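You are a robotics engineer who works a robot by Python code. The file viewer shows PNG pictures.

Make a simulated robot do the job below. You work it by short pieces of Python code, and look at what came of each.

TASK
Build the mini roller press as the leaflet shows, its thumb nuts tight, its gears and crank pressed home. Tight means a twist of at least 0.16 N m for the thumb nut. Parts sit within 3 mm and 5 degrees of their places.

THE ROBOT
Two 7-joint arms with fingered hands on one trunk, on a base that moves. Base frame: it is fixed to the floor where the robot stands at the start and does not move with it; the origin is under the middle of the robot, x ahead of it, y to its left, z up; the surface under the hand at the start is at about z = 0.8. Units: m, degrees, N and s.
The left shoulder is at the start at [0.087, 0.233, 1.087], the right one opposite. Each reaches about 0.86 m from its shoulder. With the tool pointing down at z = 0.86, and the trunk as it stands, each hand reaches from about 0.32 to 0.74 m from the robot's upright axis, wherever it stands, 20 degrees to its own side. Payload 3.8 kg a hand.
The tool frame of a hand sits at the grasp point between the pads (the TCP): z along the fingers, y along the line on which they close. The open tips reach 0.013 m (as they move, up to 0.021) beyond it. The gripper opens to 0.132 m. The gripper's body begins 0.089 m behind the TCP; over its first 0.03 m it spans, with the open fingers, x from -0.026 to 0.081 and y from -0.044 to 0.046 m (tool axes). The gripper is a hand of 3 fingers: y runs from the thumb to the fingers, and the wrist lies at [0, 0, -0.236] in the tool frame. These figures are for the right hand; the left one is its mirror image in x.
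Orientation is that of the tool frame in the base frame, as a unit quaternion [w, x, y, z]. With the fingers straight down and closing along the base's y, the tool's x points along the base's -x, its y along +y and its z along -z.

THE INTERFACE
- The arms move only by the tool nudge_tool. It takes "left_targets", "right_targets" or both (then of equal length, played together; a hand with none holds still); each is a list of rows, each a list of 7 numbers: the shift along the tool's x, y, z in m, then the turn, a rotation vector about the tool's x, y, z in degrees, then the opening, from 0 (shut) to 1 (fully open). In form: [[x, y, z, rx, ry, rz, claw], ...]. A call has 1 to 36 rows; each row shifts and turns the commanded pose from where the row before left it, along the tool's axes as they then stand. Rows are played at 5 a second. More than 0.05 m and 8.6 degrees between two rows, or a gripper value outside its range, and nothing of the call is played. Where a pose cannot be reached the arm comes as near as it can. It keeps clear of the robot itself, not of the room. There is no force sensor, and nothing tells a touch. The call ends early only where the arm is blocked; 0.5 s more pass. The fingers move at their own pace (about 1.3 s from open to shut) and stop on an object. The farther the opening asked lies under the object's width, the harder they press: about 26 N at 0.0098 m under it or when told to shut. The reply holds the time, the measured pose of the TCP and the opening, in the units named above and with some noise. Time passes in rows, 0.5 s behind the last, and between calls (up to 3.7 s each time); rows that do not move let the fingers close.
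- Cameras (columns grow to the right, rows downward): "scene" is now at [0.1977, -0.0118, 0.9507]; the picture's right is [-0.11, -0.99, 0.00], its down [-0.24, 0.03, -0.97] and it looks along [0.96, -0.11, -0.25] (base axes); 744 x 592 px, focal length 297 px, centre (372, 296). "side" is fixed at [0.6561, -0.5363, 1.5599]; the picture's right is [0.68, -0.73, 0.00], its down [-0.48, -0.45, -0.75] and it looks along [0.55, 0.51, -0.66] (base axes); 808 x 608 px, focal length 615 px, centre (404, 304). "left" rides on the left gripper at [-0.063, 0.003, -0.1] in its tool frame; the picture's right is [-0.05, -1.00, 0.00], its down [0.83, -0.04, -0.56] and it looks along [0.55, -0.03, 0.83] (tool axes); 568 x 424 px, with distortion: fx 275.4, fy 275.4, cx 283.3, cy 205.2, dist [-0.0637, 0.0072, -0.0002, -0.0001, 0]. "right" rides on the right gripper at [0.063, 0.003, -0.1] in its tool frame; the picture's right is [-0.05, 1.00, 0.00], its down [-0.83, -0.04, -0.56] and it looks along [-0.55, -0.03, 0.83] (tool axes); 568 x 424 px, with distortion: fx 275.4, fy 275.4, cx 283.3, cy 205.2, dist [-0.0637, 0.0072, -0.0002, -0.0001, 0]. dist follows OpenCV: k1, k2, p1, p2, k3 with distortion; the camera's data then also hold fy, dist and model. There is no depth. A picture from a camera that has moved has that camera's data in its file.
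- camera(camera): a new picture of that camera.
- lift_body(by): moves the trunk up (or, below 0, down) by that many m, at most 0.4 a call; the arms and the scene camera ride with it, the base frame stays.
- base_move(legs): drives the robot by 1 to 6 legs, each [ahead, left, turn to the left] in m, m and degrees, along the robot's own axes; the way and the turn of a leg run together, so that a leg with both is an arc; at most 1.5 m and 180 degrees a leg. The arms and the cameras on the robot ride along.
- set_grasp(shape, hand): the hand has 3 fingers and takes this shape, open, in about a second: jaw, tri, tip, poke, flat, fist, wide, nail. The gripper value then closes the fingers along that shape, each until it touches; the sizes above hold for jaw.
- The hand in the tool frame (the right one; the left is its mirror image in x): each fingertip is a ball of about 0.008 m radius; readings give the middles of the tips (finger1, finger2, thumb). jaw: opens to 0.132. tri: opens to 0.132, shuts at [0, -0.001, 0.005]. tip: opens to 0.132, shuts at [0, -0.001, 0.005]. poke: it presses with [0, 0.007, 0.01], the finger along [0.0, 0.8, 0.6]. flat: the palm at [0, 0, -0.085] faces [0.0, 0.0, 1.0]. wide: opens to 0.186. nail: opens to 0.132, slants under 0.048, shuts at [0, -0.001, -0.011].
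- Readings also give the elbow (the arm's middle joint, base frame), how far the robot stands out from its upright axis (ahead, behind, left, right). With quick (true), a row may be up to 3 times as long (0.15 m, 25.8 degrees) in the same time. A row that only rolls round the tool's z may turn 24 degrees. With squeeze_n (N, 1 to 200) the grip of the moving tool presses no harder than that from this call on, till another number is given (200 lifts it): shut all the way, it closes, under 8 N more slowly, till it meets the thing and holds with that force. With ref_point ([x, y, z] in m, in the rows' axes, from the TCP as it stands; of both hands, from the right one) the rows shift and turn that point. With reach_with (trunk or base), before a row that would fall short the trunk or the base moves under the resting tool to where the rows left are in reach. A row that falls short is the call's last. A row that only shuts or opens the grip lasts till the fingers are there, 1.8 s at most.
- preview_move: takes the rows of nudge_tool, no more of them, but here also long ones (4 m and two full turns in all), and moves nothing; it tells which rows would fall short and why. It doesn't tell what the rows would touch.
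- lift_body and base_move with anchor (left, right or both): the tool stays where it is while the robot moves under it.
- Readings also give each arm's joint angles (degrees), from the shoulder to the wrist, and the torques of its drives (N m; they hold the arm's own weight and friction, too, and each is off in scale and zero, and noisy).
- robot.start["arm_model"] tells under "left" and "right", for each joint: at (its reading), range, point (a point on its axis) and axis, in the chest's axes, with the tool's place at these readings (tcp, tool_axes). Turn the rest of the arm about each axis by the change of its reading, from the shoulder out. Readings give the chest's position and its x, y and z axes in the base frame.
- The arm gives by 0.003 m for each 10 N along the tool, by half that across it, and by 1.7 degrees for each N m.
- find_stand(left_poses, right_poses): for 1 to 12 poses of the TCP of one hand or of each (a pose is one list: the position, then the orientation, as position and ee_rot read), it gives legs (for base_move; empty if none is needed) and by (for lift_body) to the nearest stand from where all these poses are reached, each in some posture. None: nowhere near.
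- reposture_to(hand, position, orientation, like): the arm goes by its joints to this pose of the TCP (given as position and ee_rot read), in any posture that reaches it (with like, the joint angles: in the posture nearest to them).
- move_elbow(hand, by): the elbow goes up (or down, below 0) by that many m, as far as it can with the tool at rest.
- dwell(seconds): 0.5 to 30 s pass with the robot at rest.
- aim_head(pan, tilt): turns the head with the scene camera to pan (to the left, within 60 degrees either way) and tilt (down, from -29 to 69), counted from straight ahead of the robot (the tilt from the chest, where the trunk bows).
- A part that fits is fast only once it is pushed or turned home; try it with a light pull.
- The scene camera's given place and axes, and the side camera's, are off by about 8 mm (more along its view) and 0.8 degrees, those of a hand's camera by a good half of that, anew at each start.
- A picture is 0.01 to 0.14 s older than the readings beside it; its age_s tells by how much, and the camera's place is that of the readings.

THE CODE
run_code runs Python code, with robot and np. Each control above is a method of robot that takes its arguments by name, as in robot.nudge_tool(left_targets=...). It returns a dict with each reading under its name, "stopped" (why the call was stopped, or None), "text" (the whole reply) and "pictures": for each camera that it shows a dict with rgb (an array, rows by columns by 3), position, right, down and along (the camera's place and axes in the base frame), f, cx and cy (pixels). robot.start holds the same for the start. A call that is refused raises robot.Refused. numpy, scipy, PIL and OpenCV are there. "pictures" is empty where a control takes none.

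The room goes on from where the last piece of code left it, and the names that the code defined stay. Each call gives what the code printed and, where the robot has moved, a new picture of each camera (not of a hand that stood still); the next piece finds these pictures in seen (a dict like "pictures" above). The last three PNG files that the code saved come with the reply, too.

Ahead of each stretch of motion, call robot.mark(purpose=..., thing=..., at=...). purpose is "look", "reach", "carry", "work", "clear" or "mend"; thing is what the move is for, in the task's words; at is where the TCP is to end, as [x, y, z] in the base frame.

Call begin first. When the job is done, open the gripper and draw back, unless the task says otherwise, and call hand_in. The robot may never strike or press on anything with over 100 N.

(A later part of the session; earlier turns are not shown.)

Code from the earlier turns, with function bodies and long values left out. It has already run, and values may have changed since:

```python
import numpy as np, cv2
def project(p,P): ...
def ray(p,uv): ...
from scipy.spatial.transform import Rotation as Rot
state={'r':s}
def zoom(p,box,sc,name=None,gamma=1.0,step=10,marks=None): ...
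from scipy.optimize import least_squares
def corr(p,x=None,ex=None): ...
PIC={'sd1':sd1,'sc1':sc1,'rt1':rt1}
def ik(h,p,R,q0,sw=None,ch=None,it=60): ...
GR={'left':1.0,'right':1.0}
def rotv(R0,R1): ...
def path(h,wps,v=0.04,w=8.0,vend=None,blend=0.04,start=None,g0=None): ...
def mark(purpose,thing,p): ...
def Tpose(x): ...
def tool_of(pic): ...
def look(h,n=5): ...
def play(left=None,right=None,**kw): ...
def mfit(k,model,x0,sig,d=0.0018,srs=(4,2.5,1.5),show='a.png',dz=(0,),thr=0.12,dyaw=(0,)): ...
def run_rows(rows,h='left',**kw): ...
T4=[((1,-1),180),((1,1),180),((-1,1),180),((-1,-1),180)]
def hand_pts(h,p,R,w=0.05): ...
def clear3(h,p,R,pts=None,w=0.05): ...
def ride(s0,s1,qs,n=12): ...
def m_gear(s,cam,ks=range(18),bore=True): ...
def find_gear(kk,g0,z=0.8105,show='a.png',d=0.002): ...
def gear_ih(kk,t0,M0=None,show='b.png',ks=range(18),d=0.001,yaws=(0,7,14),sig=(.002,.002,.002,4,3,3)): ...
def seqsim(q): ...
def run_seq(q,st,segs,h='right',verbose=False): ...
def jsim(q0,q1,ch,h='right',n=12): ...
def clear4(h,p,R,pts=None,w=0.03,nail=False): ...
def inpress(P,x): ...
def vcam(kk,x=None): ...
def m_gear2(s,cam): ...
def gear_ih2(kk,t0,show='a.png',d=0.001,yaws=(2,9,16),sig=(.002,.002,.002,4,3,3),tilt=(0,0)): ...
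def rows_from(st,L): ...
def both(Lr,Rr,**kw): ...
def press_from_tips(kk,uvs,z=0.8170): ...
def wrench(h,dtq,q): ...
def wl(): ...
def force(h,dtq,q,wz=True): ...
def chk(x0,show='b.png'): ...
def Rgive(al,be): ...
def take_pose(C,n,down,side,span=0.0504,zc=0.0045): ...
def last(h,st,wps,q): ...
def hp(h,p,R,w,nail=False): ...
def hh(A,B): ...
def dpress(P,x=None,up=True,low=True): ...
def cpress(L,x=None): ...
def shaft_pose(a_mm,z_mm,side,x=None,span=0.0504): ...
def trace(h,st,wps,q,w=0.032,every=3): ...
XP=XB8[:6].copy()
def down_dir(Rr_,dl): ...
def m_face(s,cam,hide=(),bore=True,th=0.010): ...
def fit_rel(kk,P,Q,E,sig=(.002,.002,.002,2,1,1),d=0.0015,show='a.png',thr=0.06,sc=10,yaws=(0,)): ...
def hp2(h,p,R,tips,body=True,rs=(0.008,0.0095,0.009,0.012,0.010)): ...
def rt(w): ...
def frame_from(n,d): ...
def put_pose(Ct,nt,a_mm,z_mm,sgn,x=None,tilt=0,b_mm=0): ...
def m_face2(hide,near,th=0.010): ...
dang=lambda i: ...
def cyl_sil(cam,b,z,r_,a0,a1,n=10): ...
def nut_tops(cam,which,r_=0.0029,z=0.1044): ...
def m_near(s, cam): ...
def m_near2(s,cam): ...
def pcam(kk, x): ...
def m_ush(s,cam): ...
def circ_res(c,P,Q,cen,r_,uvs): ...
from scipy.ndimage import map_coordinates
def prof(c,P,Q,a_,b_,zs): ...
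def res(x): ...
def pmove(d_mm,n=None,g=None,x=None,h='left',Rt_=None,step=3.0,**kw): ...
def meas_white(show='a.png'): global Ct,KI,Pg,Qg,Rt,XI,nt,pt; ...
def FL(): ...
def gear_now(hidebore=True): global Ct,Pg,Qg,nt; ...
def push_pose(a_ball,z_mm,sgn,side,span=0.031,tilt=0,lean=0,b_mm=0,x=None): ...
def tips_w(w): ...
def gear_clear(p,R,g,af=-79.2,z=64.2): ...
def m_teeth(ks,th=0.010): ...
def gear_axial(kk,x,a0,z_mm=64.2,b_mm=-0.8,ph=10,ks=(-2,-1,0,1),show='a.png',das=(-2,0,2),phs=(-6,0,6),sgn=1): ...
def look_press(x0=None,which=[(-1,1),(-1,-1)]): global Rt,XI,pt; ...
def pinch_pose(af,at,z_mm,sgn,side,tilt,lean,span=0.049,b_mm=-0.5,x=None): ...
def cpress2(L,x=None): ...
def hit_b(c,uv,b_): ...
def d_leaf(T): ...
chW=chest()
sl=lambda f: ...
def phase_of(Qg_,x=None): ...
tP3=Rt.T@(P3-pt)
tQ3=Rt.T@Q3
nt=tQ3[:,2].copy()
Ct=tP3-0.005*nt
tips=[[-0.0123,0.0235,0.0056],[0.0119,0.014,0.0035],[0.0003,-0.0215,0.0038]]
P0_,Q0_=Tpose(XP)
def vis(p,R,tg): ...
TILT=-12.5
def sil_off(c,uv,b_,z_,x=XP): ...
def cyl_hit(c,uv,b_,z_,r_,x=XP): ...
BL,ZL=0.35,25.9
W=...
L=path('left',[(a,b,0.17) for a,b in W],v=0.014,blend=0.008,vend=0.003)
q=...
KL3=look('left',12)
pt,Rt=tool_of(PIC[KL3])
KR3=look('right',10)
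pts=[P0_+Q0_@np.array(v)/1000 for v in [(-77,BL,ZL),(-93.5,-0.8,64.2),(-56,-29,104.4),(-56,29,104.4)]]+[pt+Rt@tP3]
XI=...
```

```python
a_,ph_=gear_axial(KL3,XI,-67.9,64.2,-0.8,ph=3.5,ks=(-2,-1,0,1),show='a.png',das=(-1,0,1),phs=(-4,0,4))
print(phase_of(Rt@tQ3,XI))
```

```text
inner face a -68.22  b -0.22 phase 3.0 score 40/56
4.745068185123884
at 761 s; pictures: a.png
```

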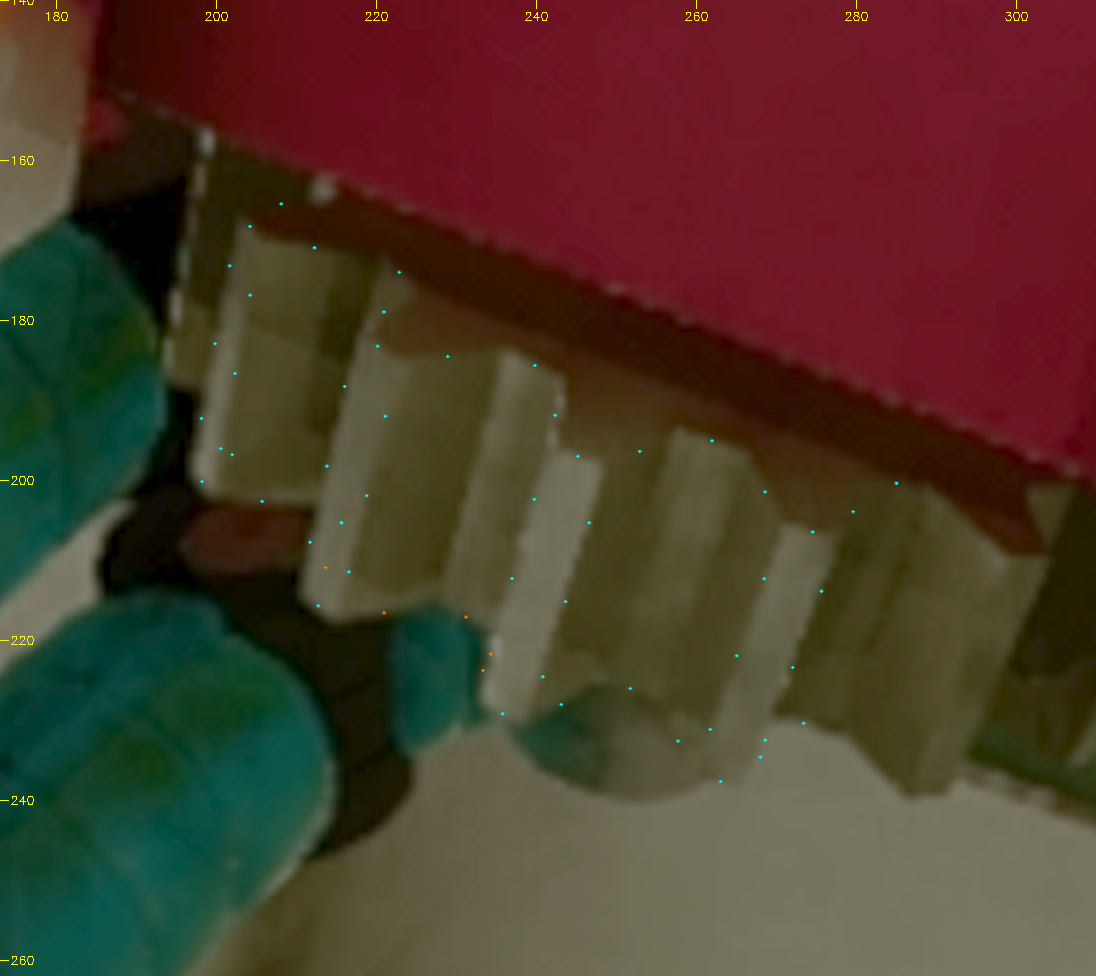

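```python
mark('work','brass gear',put_pose(Ct,nt,-76,ZL,1,tilt=TILT,b_mm=BL)[0])
def rot_rows(deg,d_mm,n=1,C_=None,g=None):
    """turn about the press axis through the held part's centre, and shift"""
    Q=Tpose(XP)[1]; C_=Ct if C_ is None else C_; L=[]
    for i in range(1,n+1):
        A=Rot.from_rotvec(-Q[:,0]*np.radians(deg)*i/n).as_matrix(); R=A@Rt; C=pt+Rt@C_+Q@np.array(d_mm)/1000*i/n; L.append((C-R@C_,R,GR['left'] if g is None else g))
    return rows_from((pt,Rt),L),L
rw,L_=rot_rows(-0.7,(1.5,0.2,-0.4)); print(phase_of(L_[-1][1]@tQ3,XI))
rows=rw+pmove((5.5,0,0),n=6)
r=run_rows(rows); print(FL())
def chk():
    global pt,Rt,XI
    k=look('left',8); pt,Rt=tool_of(PIC[k])
    XI=mfit(k,lambda s,c:nut_tops(c,[(-1,1),(-1,-1)]),list(XI),[.002,.002,.002,0.3,0,0],d=0.001,dz=(0,),srs=(5,3,2,1.5),show=None,thr=0.07)
    print('inner face',inpress(pt+Rt@tP3,XI),'by readings',inpress(pt+Rt@tP3,XP)); return k
KL4=chk(); KR4=look('right',8); zoom(PIC[KR4],(270,10,400,90),9,'b.png',gamma=0.6);
```

```text
4.045068916932308
stopped None
left t=762.1 TCP [0.2888 0.6069 0.8473] yaw 12.8 tilt 13.1 w 0.0249 q [111.1, 40.5, -124.5, 91.6, -80.0, 54.6, -25.7] sw 47 {'leaf': (0.03, 'fore'), 'back': (0.216, 'cam'), 'far': (0.089, 'elbow')}
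   tips [[-0.0115, 0.0234, 0.0052], [0.0118, 0.0129, 0.0033], [0.0003, -0.0225, 0.0041]] tq [15.45, 3.5, 5.33, -4.06, -0.48, -0.33, -0.07]
(array([ 3.2,  0. , -2.3]), np.float64(-0.0))
fit [0.3787, 0.6057, 0.818, -2.0602, 0.0, 0.0] 
  sd [0.0, 0.0001, 0.0, 0.0573, 0.0, 0.0] n 23 / 32 med|e| 0.07
inner face [-77.2   2.   25.4] by readings [-76.8  -0.1  27. ]
at 762 s; pictures: scene, left, side, b.png
```

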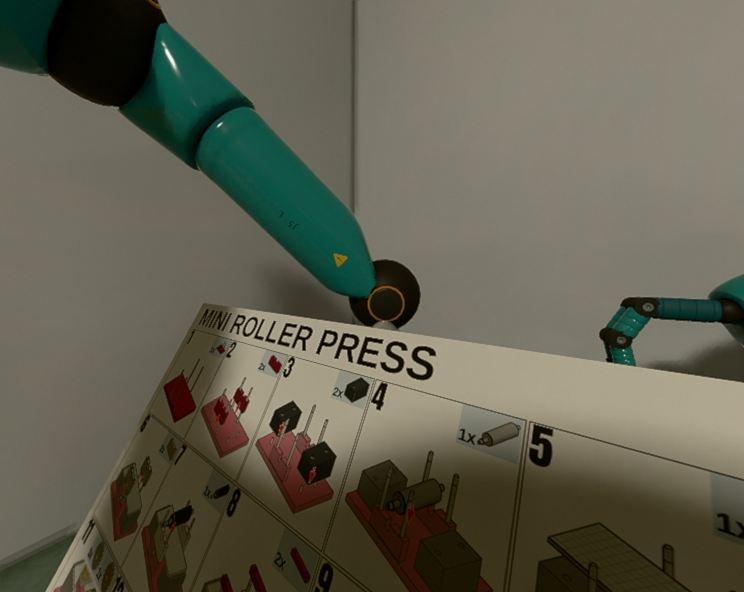

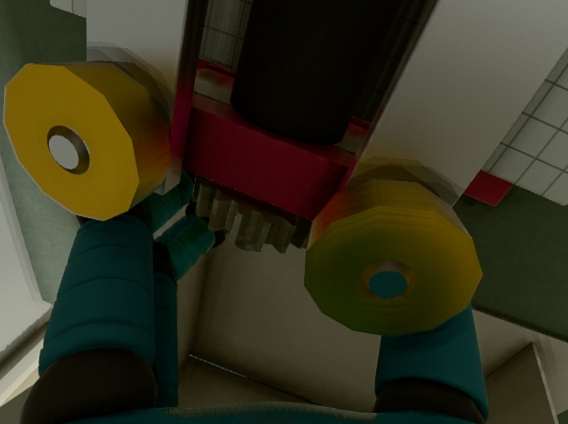

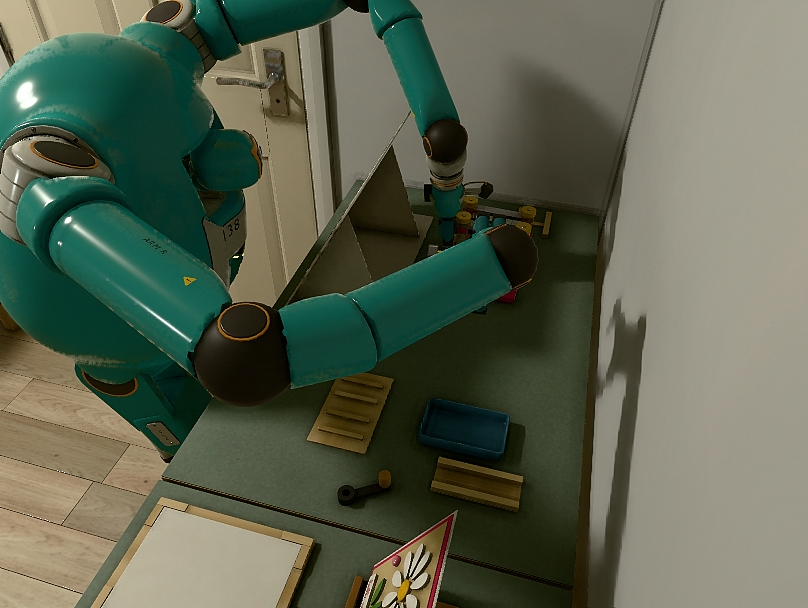

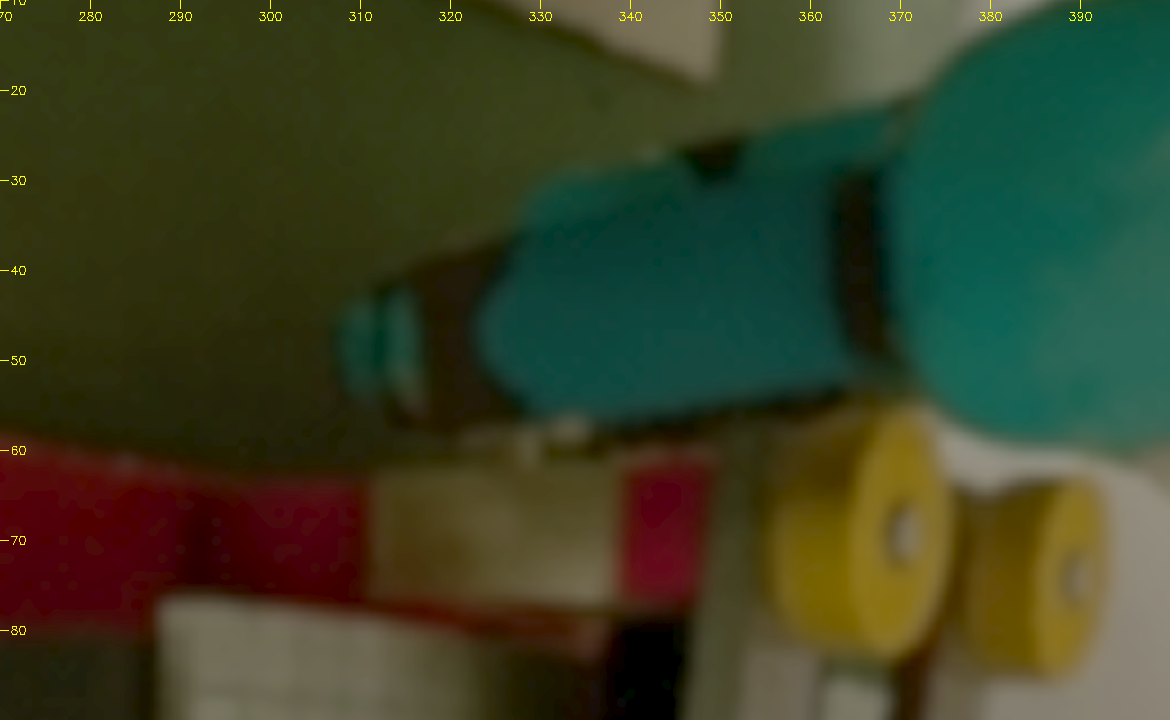

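```python
XI=mfit(KL4,lambda s,c:nut_tops(c,[(-1,1),(-1,-1)]),list(XP),[.002,.002,.002,0.3,0,0],d=0.001,dz=(-0.001,0,0.001),srs=(5,3,2,1.5),show='a.png',thr=0.05)
print('inner face',inpress(pt+Rt@tP3,XI),'cam',inpress(corr(PIC[KL4])['position'],XI), Tpose(XI)[1].T@Rt@nt)
a_,ph_=gear_axial(KL4,XI,-67.9,64.2,-0.8,ph=3.5,ks=(-2,-1,0,1),show='b.png',das=(-1,0,1,2),phs=(-4,0,4))
print(phase_of(Rt@tQ3,XI))
```

```text
fit [0.3784, 0.6066, 0.8174, -1.8271, 0.0, 0.0] 
  sd [0.0, 0.0001, 0.0, 0.0912, 0.0, 0.0] n 20 / 32 med|e| 0.31
inner face [-76.9   1.4  26. ] cam [-29.6  -9.4 138.6] [ 0.99995436 -0.00953846  0.0005366 ]
inner face a -68.61  b 0.14 phase 3.9 score 37/56
4.029640597608477
at 762 s; pictures: a.png, b.png
```

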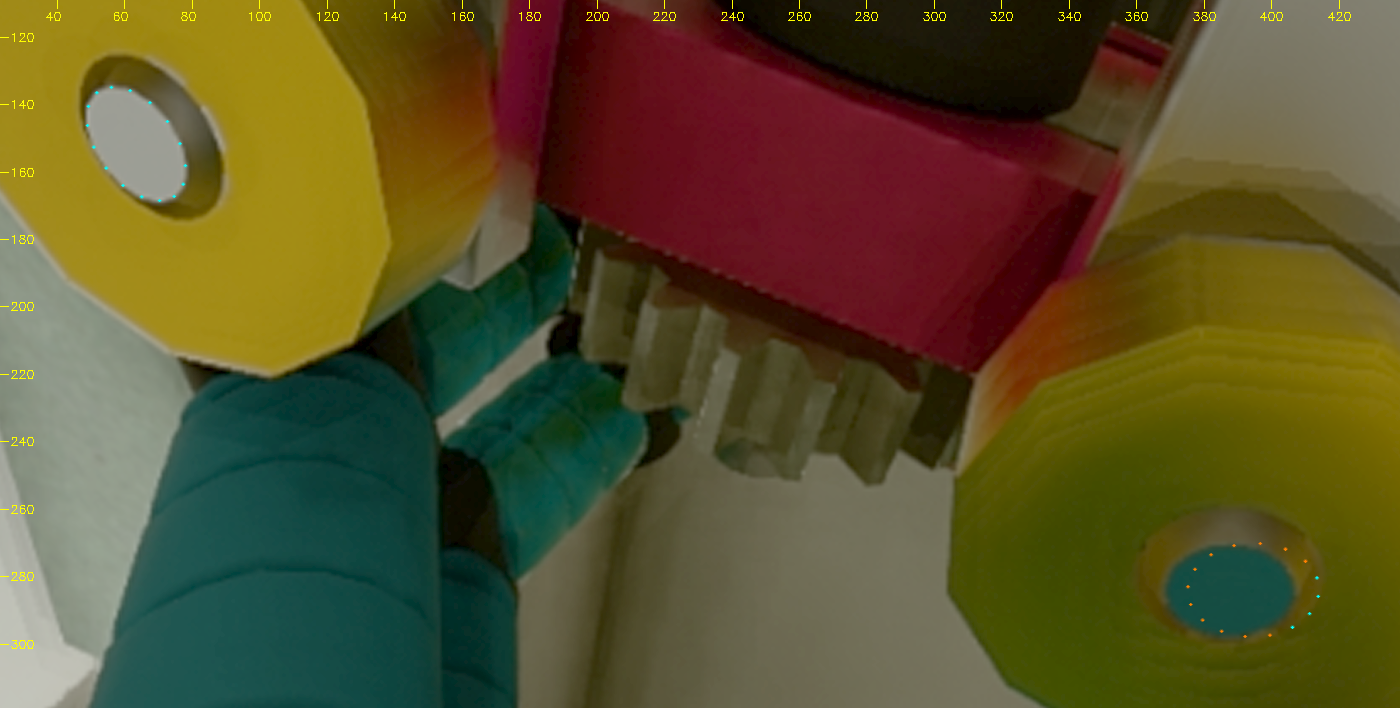

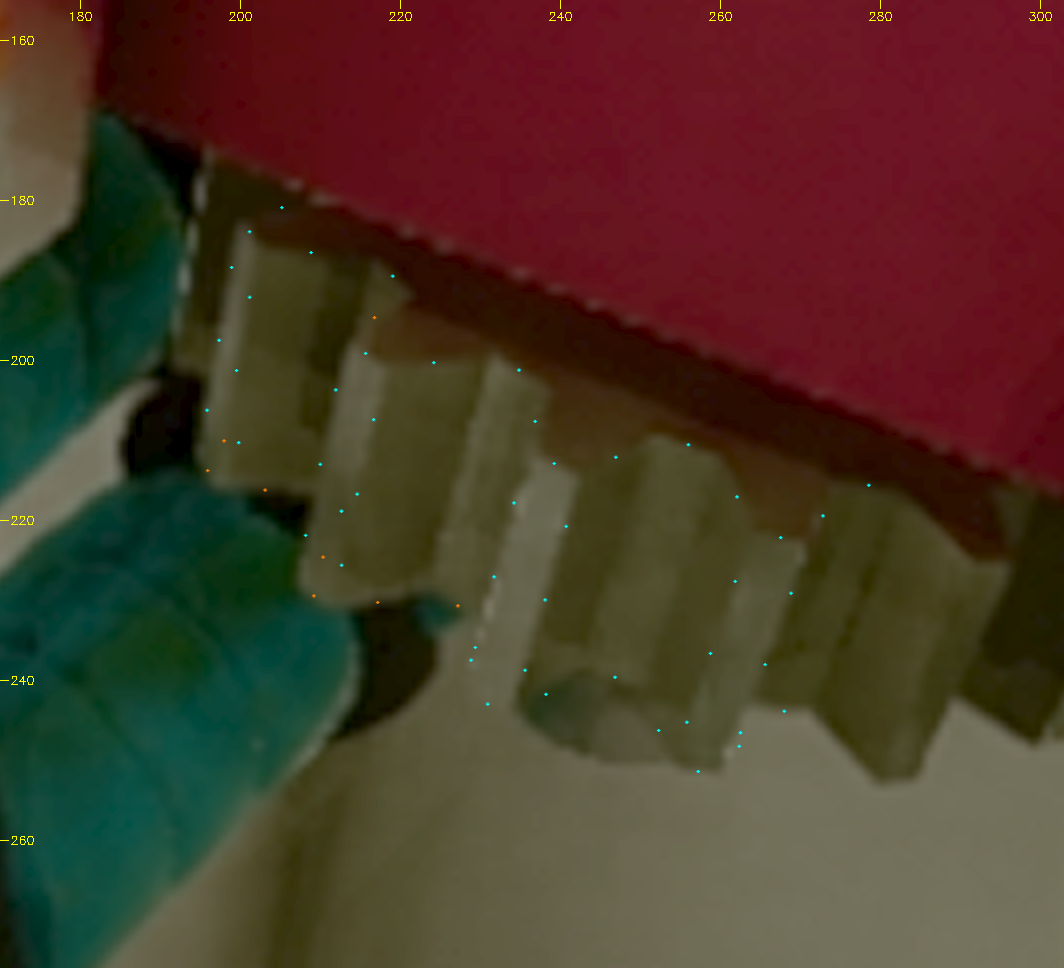

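```python
def tip_blob(pic,uv,rad=32):
    im=cv2.GaussianBlur(pic['rgb'],(0,0),0.6).astype(float); u,v=int(round(uv[0])),int(round(uv[1])); col=np.median(im[v-2:v+3,u-2:u+3].reshape(-1,3),0)
    d=np.linalg.norm(im-col,axis=2); pts=[]
    for it in range(2):
        pts=[]
        for an in np.radians(np.arange(0,360,10)):
            rr=np.arange(0,rad,0.25); pr_=map_coordinates(d,[v+rr*np.sin(an),u+rr*np.cos(an)],order=1); i=np.argmax(pr_>12)
            if pr_[i]<=12: continue
            top=pr_[min(i+8,len(rr)-1)]; j=np.argmax(pr_>max(top/2,8)); pts.append((u+rr[j]*np.cos(an),v+rr[j]*np.sin(an)))
        pts=np.array(pts); u,v=pts.mean(0)
    return pts
def fit_tips(k,x0,which=[(-1,1),(-1,-1)],show='a.png',free_r=True):
    c=corr(PIC[k]); P,Q=Tpose(x0); Bs=[tip_blob(PIC[k],project(c,(P+Q@np.array([sa*0.056,sb*0.029,0.1044]))[None])[0]) for sa,sb in which]
    Rs=[np.array([ray(c,uv) for uv in B]) for B in Bs]
    def res(y):
        P,Q=Tpose(np.r_[y[:4],0,0]); o=Q.T@(c['position']-P); out=[]
        for (sa,sb),D in zip(which,Rs):
            D=D@Q; t=(0.1044-o[2])/D[:,2]; H=o+D*t[:,None]; out.append((np.hypot(H[:,0]-sa*0.056,H[:,1]-sb*0.029)-y[4])*1000)
        return np.concatenate(out)
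    so=least_squares(res,np.r_[x0[:4],0.0029],x_scale=[.001,.001,.001,1,.001],loss='soft_l1',f_scale=0.08)
    if show: zoom(PIC[k],(0,60,480,340),2.5,show,gamma=0.7,marks=np.vstack(Bs),step=0)
    print('tips fit',so.x.round(4),'med res %.3f'%np.median(np.abs(so.fun))); return np.r_[so.x[:4],0,0]
for k in(KL3,KL4):
    p_,R_=tool_of(PIC[k]); X_=fit_tips(k,XP); print('inner face',inpress(p_+R_@tP3,X_),'cam',inpress(corr(PIC[k])['position'],X_),(Tpose(X_)[1].T@R_@nt).round(4),'readings',inpress(p_+R_@tP3,XP))
    gear_axial(k,X_,-67.9,64.2,-0.8,ph=3.5,ks=(-2,-1,0,1),show='b.png',das=(-1,0,1,2),phs=(-4,0,4))
XI=X_
```

```text
tips fit [ 0.378   0.6082  0.8171 -2.4063  0.0029] med res 0.025
inner face [-81.1   0.2  26.5] cam [-33.8  -8.8 139.2] [ 1.     -0.0002  0.0012] readings [-81.5   1.   27. ]
inner face a -68.10  b -0.25 phase 3.0 score 40/56
tips fit [ 0.3777  0.6067  0.8169 -2.3792  0.0029] med res 0.038
inner face [-76.2   0.6  26.6] cam [-28.9  -9.7 139.2] [1.     0.0001 0.0005] readings [-76.8  -0.1  27. ]
inner face a -68.02  b -0.48 phase 3.6 score 39/56
at 762 s; pictures: a.png, b.png
```

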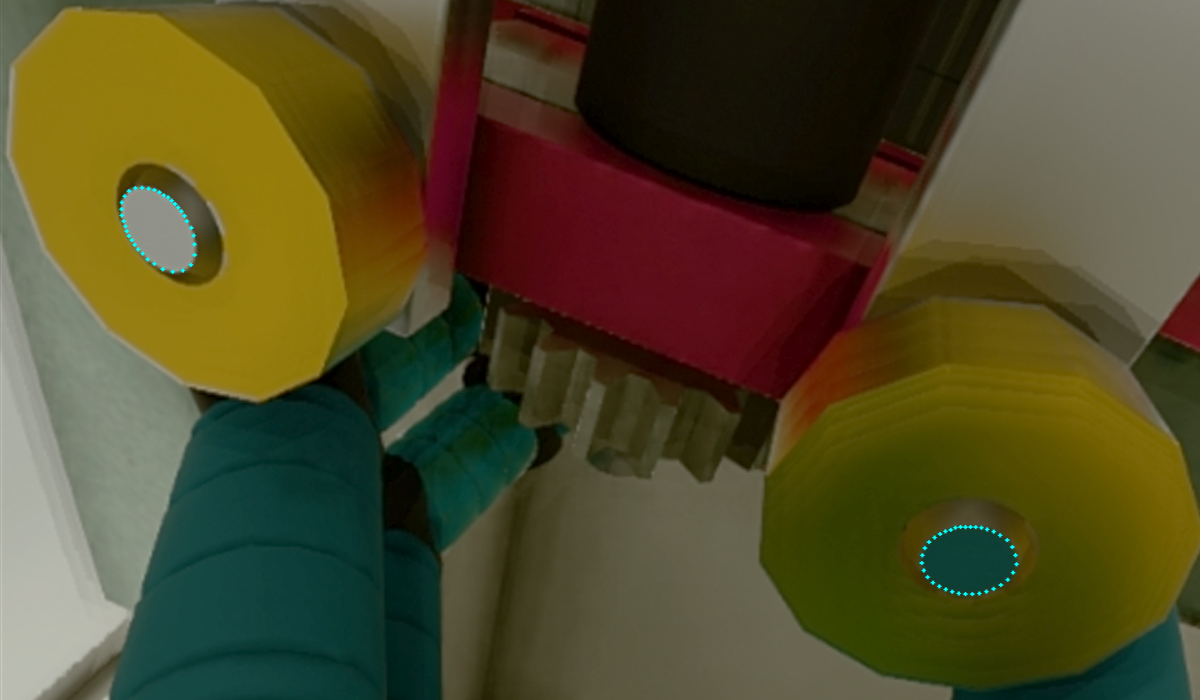

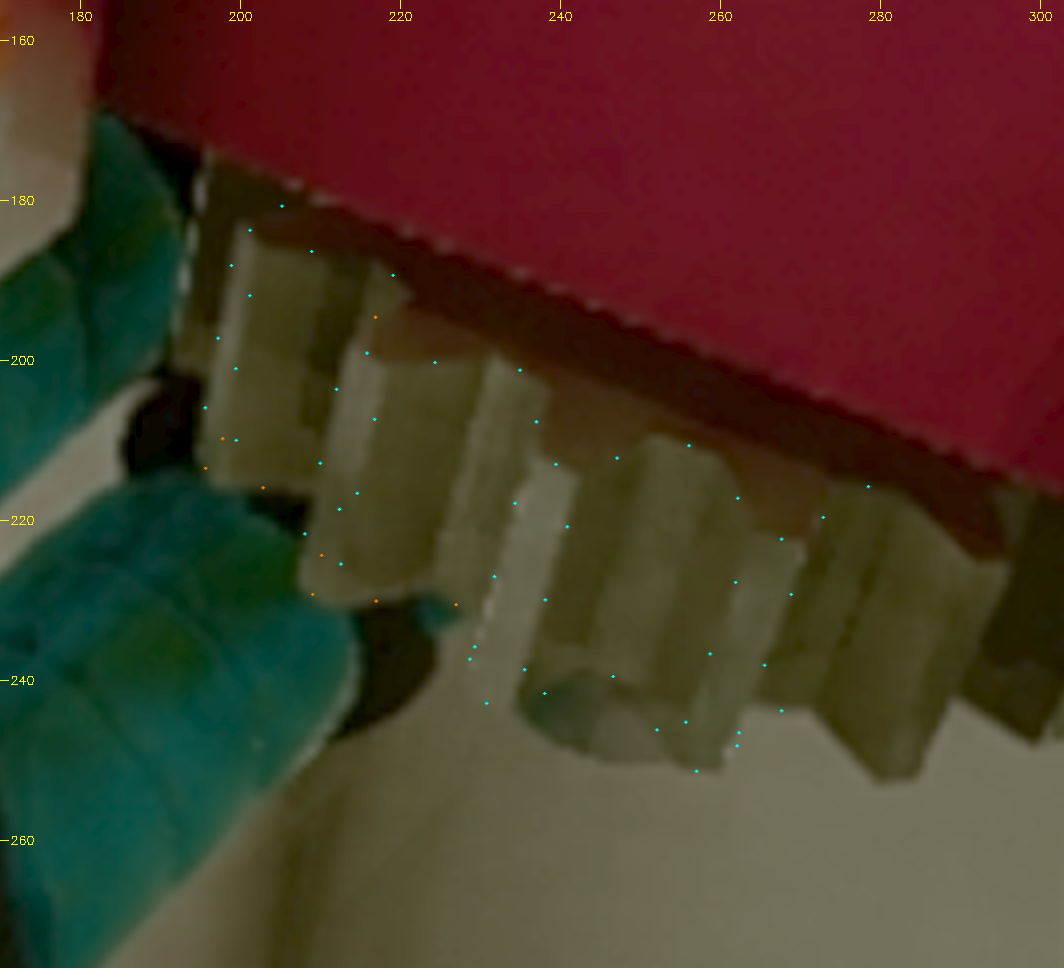

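```python
def chk(show=None):
    global pt,Rt,XI
    k=look('left',8); pt,Rt=tool_of(PIC[k]); XI=fit_tips(k,XP,show=show)
    print('inner face',inpress(pt+Rt@tP3,XI),'by readings',inpress(pt+Rt@tP3,XP),'F',FL()); return k
rows=pmove((-1.5,-0.2,-0.5),n=1)+pmove((0,0,-0.4),n=1)+pmove((2.5,0,0),n=3)
r=run_rows(rows); KL5=chk()
```

```text
stopped None
left t=763.2 TCP [0.2907 0.6086 0.8468] yaw 12.8 tilt 13.1 w 0.0249 q [110.9, 40.4, -124.4, 91.2, -80.0, 54.6, -25.9] sw 47 {'leaf': (0.03, 'fore'), 'back': (0.214, 'cam'), 'far': (0.09, 'elbow')}
   tips [[-0.0115, 0.0234, 0.0052], [0.0118, 0.0129, 0.0033], [0.0003, -0.0225, 0.0041]] tq [16.02, 3.65, 5.51, -3.72, -0.38, -0.07, -0.04]
tips fit [ 0.3785  0.6075  0.8167 -2.4325  0.0029] med res 0.033
inner face [-74.9   1.1  25.4] by readings [-74.7   1.2  25.6] F (array([ 1.9, -0. , -0.2]), np.float64(-0.01))
at 763 s; pictures: scene, side
```

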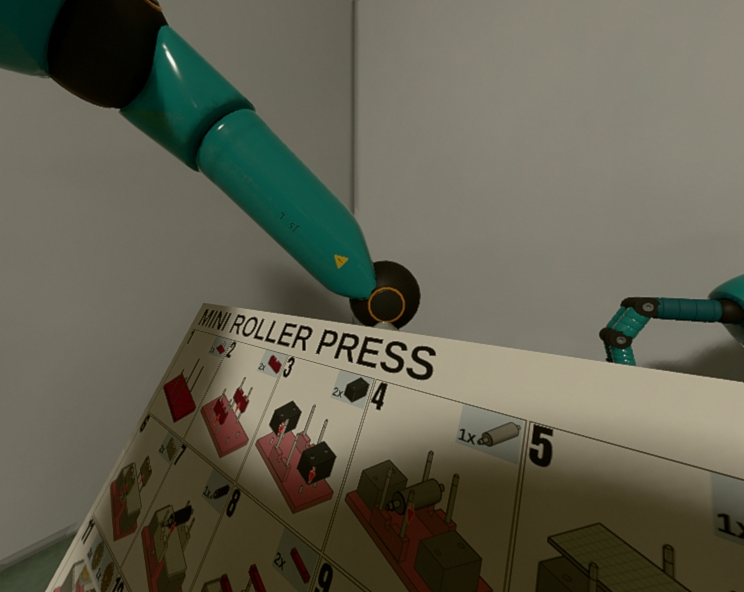

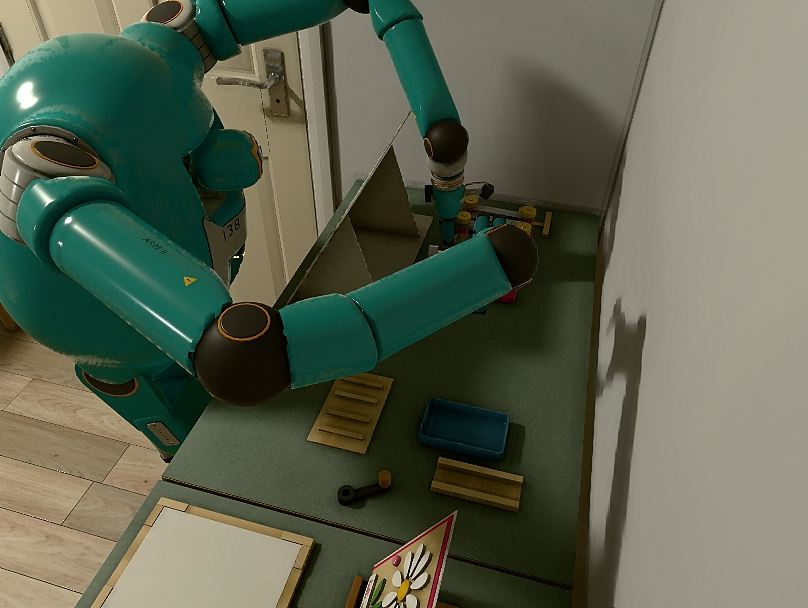

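```python
gear_axial(KL5,XI,-67.9,64.2,-0.8,ph=3.5,ks=(-2,-1,0,1),show='b.png',das=(-1,0,1,2,3),phs=(-4,0,4))
KR5=look('right',8); zoom(PIC[KR5],(270,10,400,190),6,'a.png',gamma=0.6);
H=hp2('left',pt,Rt,tips); print(cpress2(H,XI))
for d in(2,4,5): print(d,cpress2(hp2('left',pt+Q0_[:,0]*d/1000,Rt,tips),XI))
```

```text
inner face a -67.94  b -0.50 phase 3.6 score 37/56
(0.0044, 'white', 'dist')
2 (0.0036, 'white', 'dist')
4 (0.0017, 'frame', 'dist')
5 (0.0007, 'frame', 'dist')
at 763 s; pictures: b.png, a.png
```

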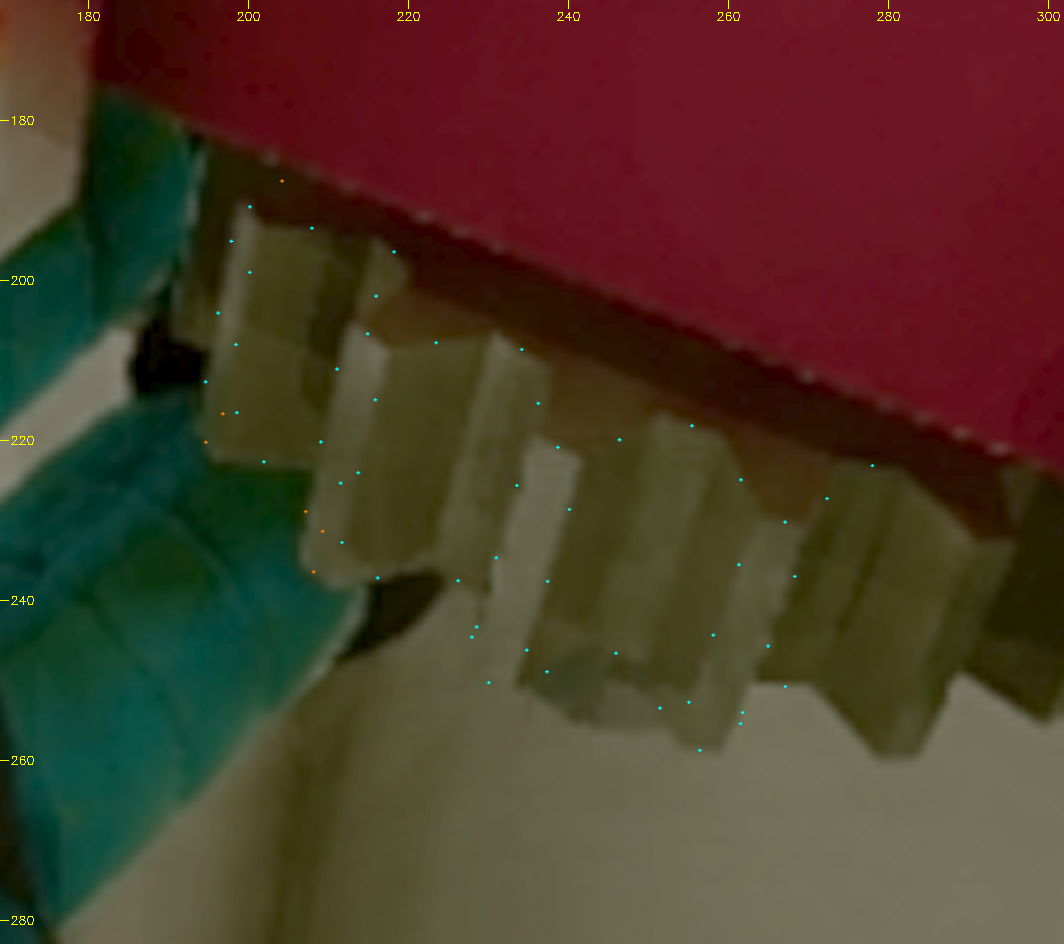

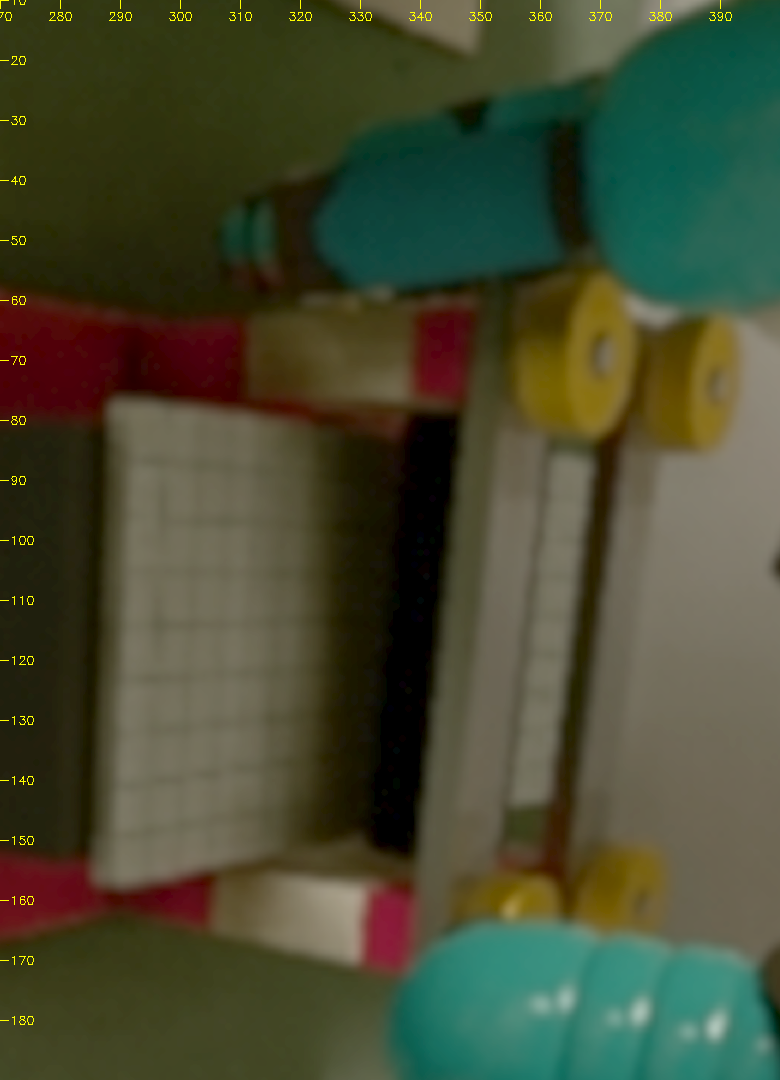

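```python
rows=pmove((3.0,-0.4,0.2),n=4)
r=run_rows(rows); KL6=chk(); gear_axial(KL6,XI,-67.9,64.2,-0.8,ph=3.5,ks=(-2,-1,0,1),show='b.png',das=(-1,0,1,2,3),phs=(-4,0,4))
KR6=look('right',8); zoom(PIC[KR6],(270,10,400,90),9,'a.png',gamma=0.6);
```

```text
stopped None
left t=764.3 TCP [0.2929 0.6076 0.8461] yaw 12.8 tilt 13.1 w 0.0249 q [110.8, 40.1, -124.2, 90.5, -79.8, 54.8, -26.4] sw 46 {'leaf': (0.032, 'fore'), 'back': (0.212, 'cam'), 'far': (0.091, 'elbow')}
   tips [[-0.0115, 0.0234, 0.0052], [0.0118, 0.0129, 0.0033], [0.0003, -0.0225, 0.0041]] tq [16.7, 3.49, 6.15, -3.69, -0.25, -0.1, -0.04]
tips fit [ 0.3779  0.6072  0.8166 -2.2588  0.0029] med res 0.043
inner face [-72.    1.1  25.4] by readings [-72.4   0.7  25.5] F (array([ 1.5, -0.9,  1.5]), np.float64(0.0))
inner face a -67.71  b -0.57 phase 3.6 score 35/56
at 764 s; pictures: scene, side, b.png, a.png
```

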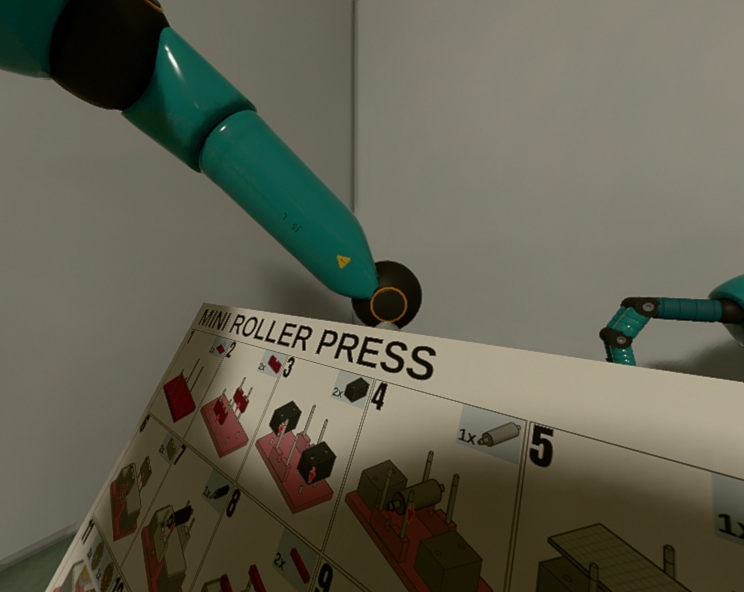

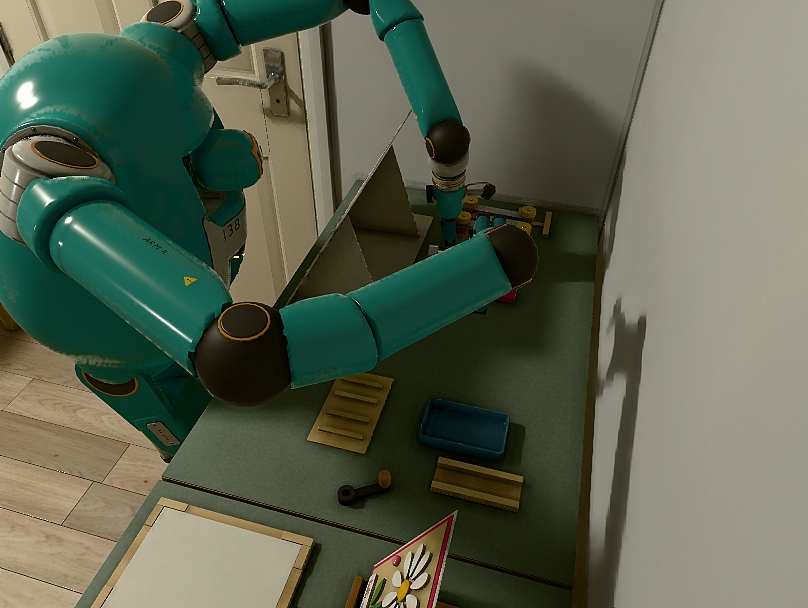

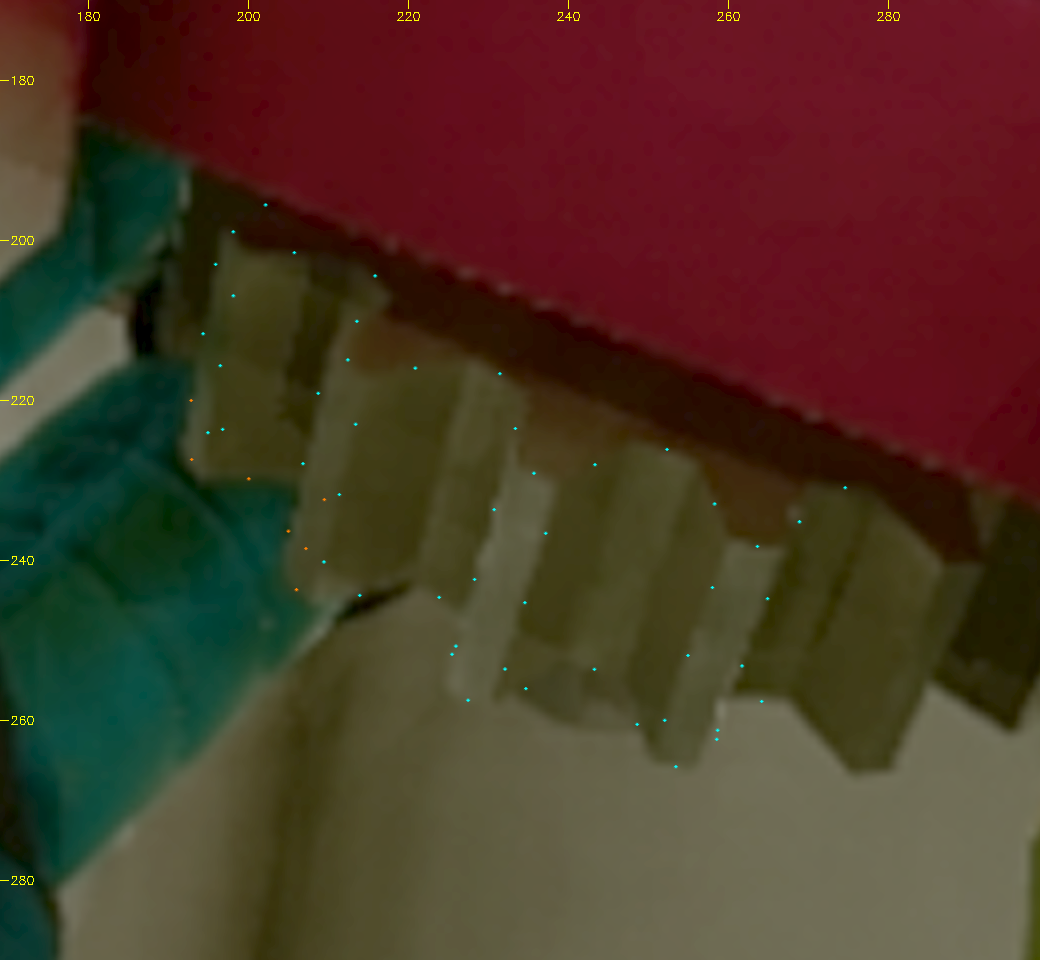

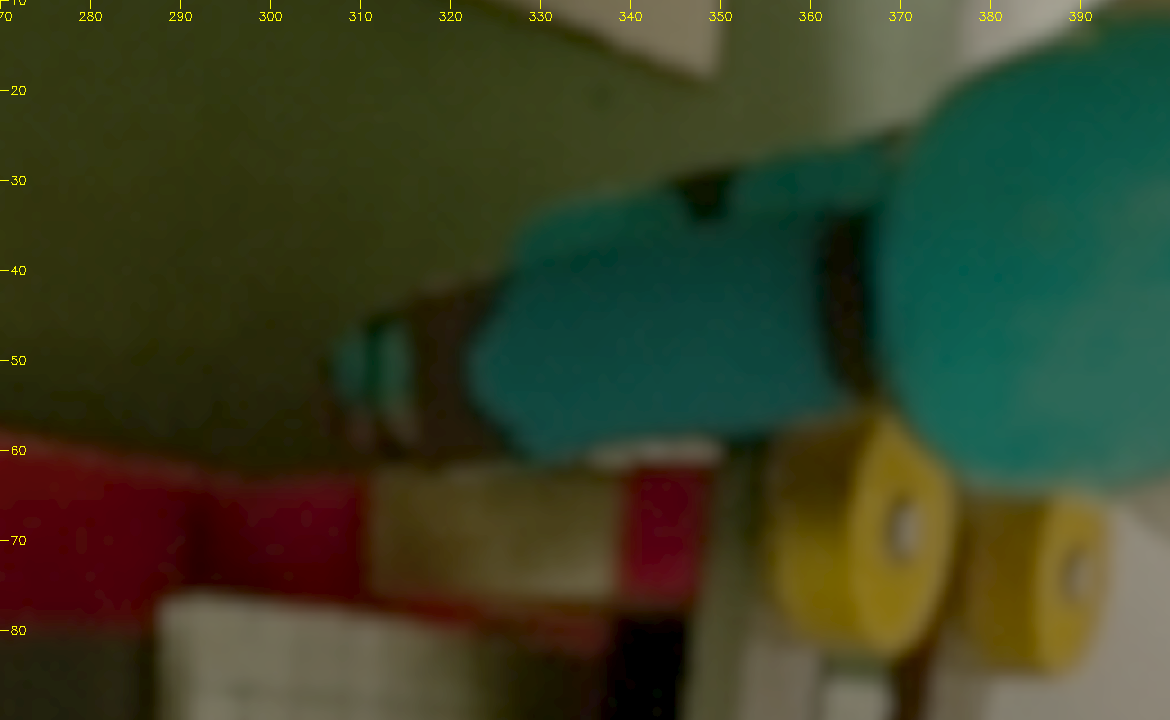

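```python
rows=pmove((2.6,0.2,-0.3),n=3)
r=run_rows(rows); KL7=chk(); gear_axial(KL7,XI,-67.9,64.2,-0.8,ph=3.5,ks=(-2,-1,0,1),show=None,das=(-1,0,1,2,3),phs=(-4,0,4))
print(cpress2(hp2('left',pt,Rt,tips),XI))
for tilt,lean in[(-12.5,0),(-12.5,5),(-12.5,-5),(-5,5),(0,5),(-12.5,9)]:
  for ab in(-92,-86,-82,-79):
    p,R,g,tp=push_pose(ab,25.6,1,-1,tilt=tilt,lean=lean,b_mm=0.8); q,e,pts=ik('left',p,R,np.array(state['r']['left_joint angles']),None,chW)
    H=hp2('left',p,R,tp); print(tilt,lean,ab,round(g,3),cpress2(H),cpress2([l for l in H if l[2]!='tip']),clear3('left',p,R,pts,0.02)['leaf'],'rot %.1f'%np.degrees(np.linalg.norm(rotv(Rt,R))),[inpress(p+R@np.array(t),XP).tolist() for t in tp] if ab==-82 else '')
```

```text
stopped None
left t=765.2 TCP [0.2952 0.6073 0.8451] yaw 12.6 tilt 13.1 w 0.0248 q [110.5, 39.9, -124.0, 89.7, -79.5, 55.0, -27.0] sw 46 {'leaf': (0.033, 'fore'), 'back': (0.21, 'cam'), 'far': (0.091, 'elbow')}
   tips [[-0.0117, 0.0243, 0.0049], [0.0118, 0.0129, 0.0033], [0.0003, -0.0225, 0.0041]] tq [16.79, 3.94, 6.25, -4.15, -0.45, -0.32, 0.0]
tips fit [ 0.3774  0.6059  0.8169 -2.4094  0.0029] med res 0.030
inner face [-69.3   0.8  25.1] by readings [-70.3  -0.8  25.5] F (array([ 3.1, -0.6,  0.8]), np.float64(0.07))
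inner face a -67.49  b -0.59 phase 3.7 score 34/56
(0.0003, 'frame', 'dist')
-12.5 0 -92 0.088 (0.0075, 'lsh', 'tip') (0.0089, 'tie', 'prox') (0.039, 'fore') rot 8.2 
-12.5 0 -86 0.088 (0.0035, 'lsh', 'tip') (0.0047, 'white', 'dist') (0.042, 'fore') rot 8.2 
-12.5 0 -82 0.088 (0.0013, 'white', 'dist') (0.0013, 'white', 'dist') (0.044, 'fore') rot 8.2 [[-82.0, 16.0, 28.5], [-104.1, 7.0, 26.5], [-82.0, -14.4, 22.7]]
-12.5 0 -79 0.088 (-0.001, 'white', 'dist') (-0.001, 'white', 'dist') (0.045, 'fore') rot 8.2 
-12.5 5 -92 0.088 (0.0075, 'lsh', 'tip') (0.011, 'white', 'dist') (0.025, 'fore') rot 9.1 
-12.5 5 -86 0.088 (0.0035, 'lsh', 'tip') (0.0063, 'white', 'dist') (0.029, 'fore') rot 9.1 
-12.5 5 -82 0.088 (0.002, 'lsh', 'tip') (0.0028, 'white', 'dist') (0.031, 'fore') rot 9.1 [[-82.0, 16.0, 28.5], [-104.0, 7.3, 24.6], [-82.0, -14.4, 22.7]]
-12.5 5 -79 0.088 (0.0004, 'white', 'dist') (0.0004, 'white', 'dist') (0.033, 'fore') rot 9.1 
-12.5 -5 -92 0.088 (0.0038, 'nut', 'base') (0.0038, 'nut', 'base') (0.045, 'tip') rot 10.0 
-12.5 -5 -86 0.088 (0.0002, 'nut', 'base') (0.0002, 'nut', 'base') (0.049, 'tip') rot 10.0 
-12.5 -5 -82 0.088 (-0.0017, 'nut', 'base') (-0.0017, 'nut', 'base') (0.051, 'tip') rot 10.0 [[-82.0, 16.0, 28.5], [-104.1, 6.6, 28.4], [-82.0, -14.4, 22.7]]
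-12.5 -5 -79 0.088 (-0.0029, 'frame', 'mid') (-0.0029, 'frame', 'mid') (0.053, 'tip') rot 10.0 
-5 5 -92 0.088 (0.0075, 'lsh', 'tip') (0.008, 'white', 'dist') (0.026, 'fore') rot 12.4 
-5 5 -86 0.088 (0.0034, 'lsh', 'tip') (0.0043, 'tie', 'knuck') (0.03, 'fore') rot 12.4 
-5 5 -82 0.088 (0.0008, 'tie', 'prox') (0.0008, 'tie', 'prox') (0.032, 'fore') rot 12.4 [[-82.0, 16.3, 26.5], [-104.0, 7.1, 23.7], [-82.0, -14.7, 24.7]]
-5 5 -79 0.088 (-0.0017, 'tie', 'prox') (-0.0017, 'tie', 'prox') (0.034, 'fore') rot 12.4 
0 5 -92 0.088 (0.0057, 'white', 'mid') (0.0057, 'white', 'mid') (0.025, 'fore') rot 16.2 
0 5 -86 0.088 (0.0004, 'tie', 'knuck') (0.0004, 'tie', 'knuck') (0.029, 'fore') rot 16.2 
0 5 -82 0.088 (-0.0027, 'tie', 'knuck') (-0.0027, 'tie', 'knuck') (0.031, 'fore') rot 16.2 [[-82.0, 16.3, 25.1], [-104.0, 6.9, 23.2], [-82.0, -14.7, 26.1]]
0 5 -79 0.088 (-0.0044, 'tie', 'knuck') (-0.0044, 'tie', 'knuck') (0.033, 'fore') rot 16.2 
-12.5 9 -92 0.088 (0.0075, 'lsh', 'tip') (0.0117, 'white', 'dist') (0.012, 'fore') rot 11.5 
-12.5 9 -86 0.088 (0.0035, 'lsh', 'tip') (0.0077, 'white', 'dist') (0.017, 'fore') rot 11.5 
-12.5 9 -82 0.088 (0.002, 'lsh', 'tip') (0.0041, 'white', 'dist') (0.02, 'fore') rot 11.5 [[-82.0, 16.0, 28.5], [-103.8, 7.6, 23.1], [-82.0, -14.4, 22.7]]
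-12.5 9 -79 0.088 (0.0016, 'white', 'dist') (0.0016, 'white', 'dist') (0.022, 'fore') rot 11.5
at 765 s; pictures: scene, side
```

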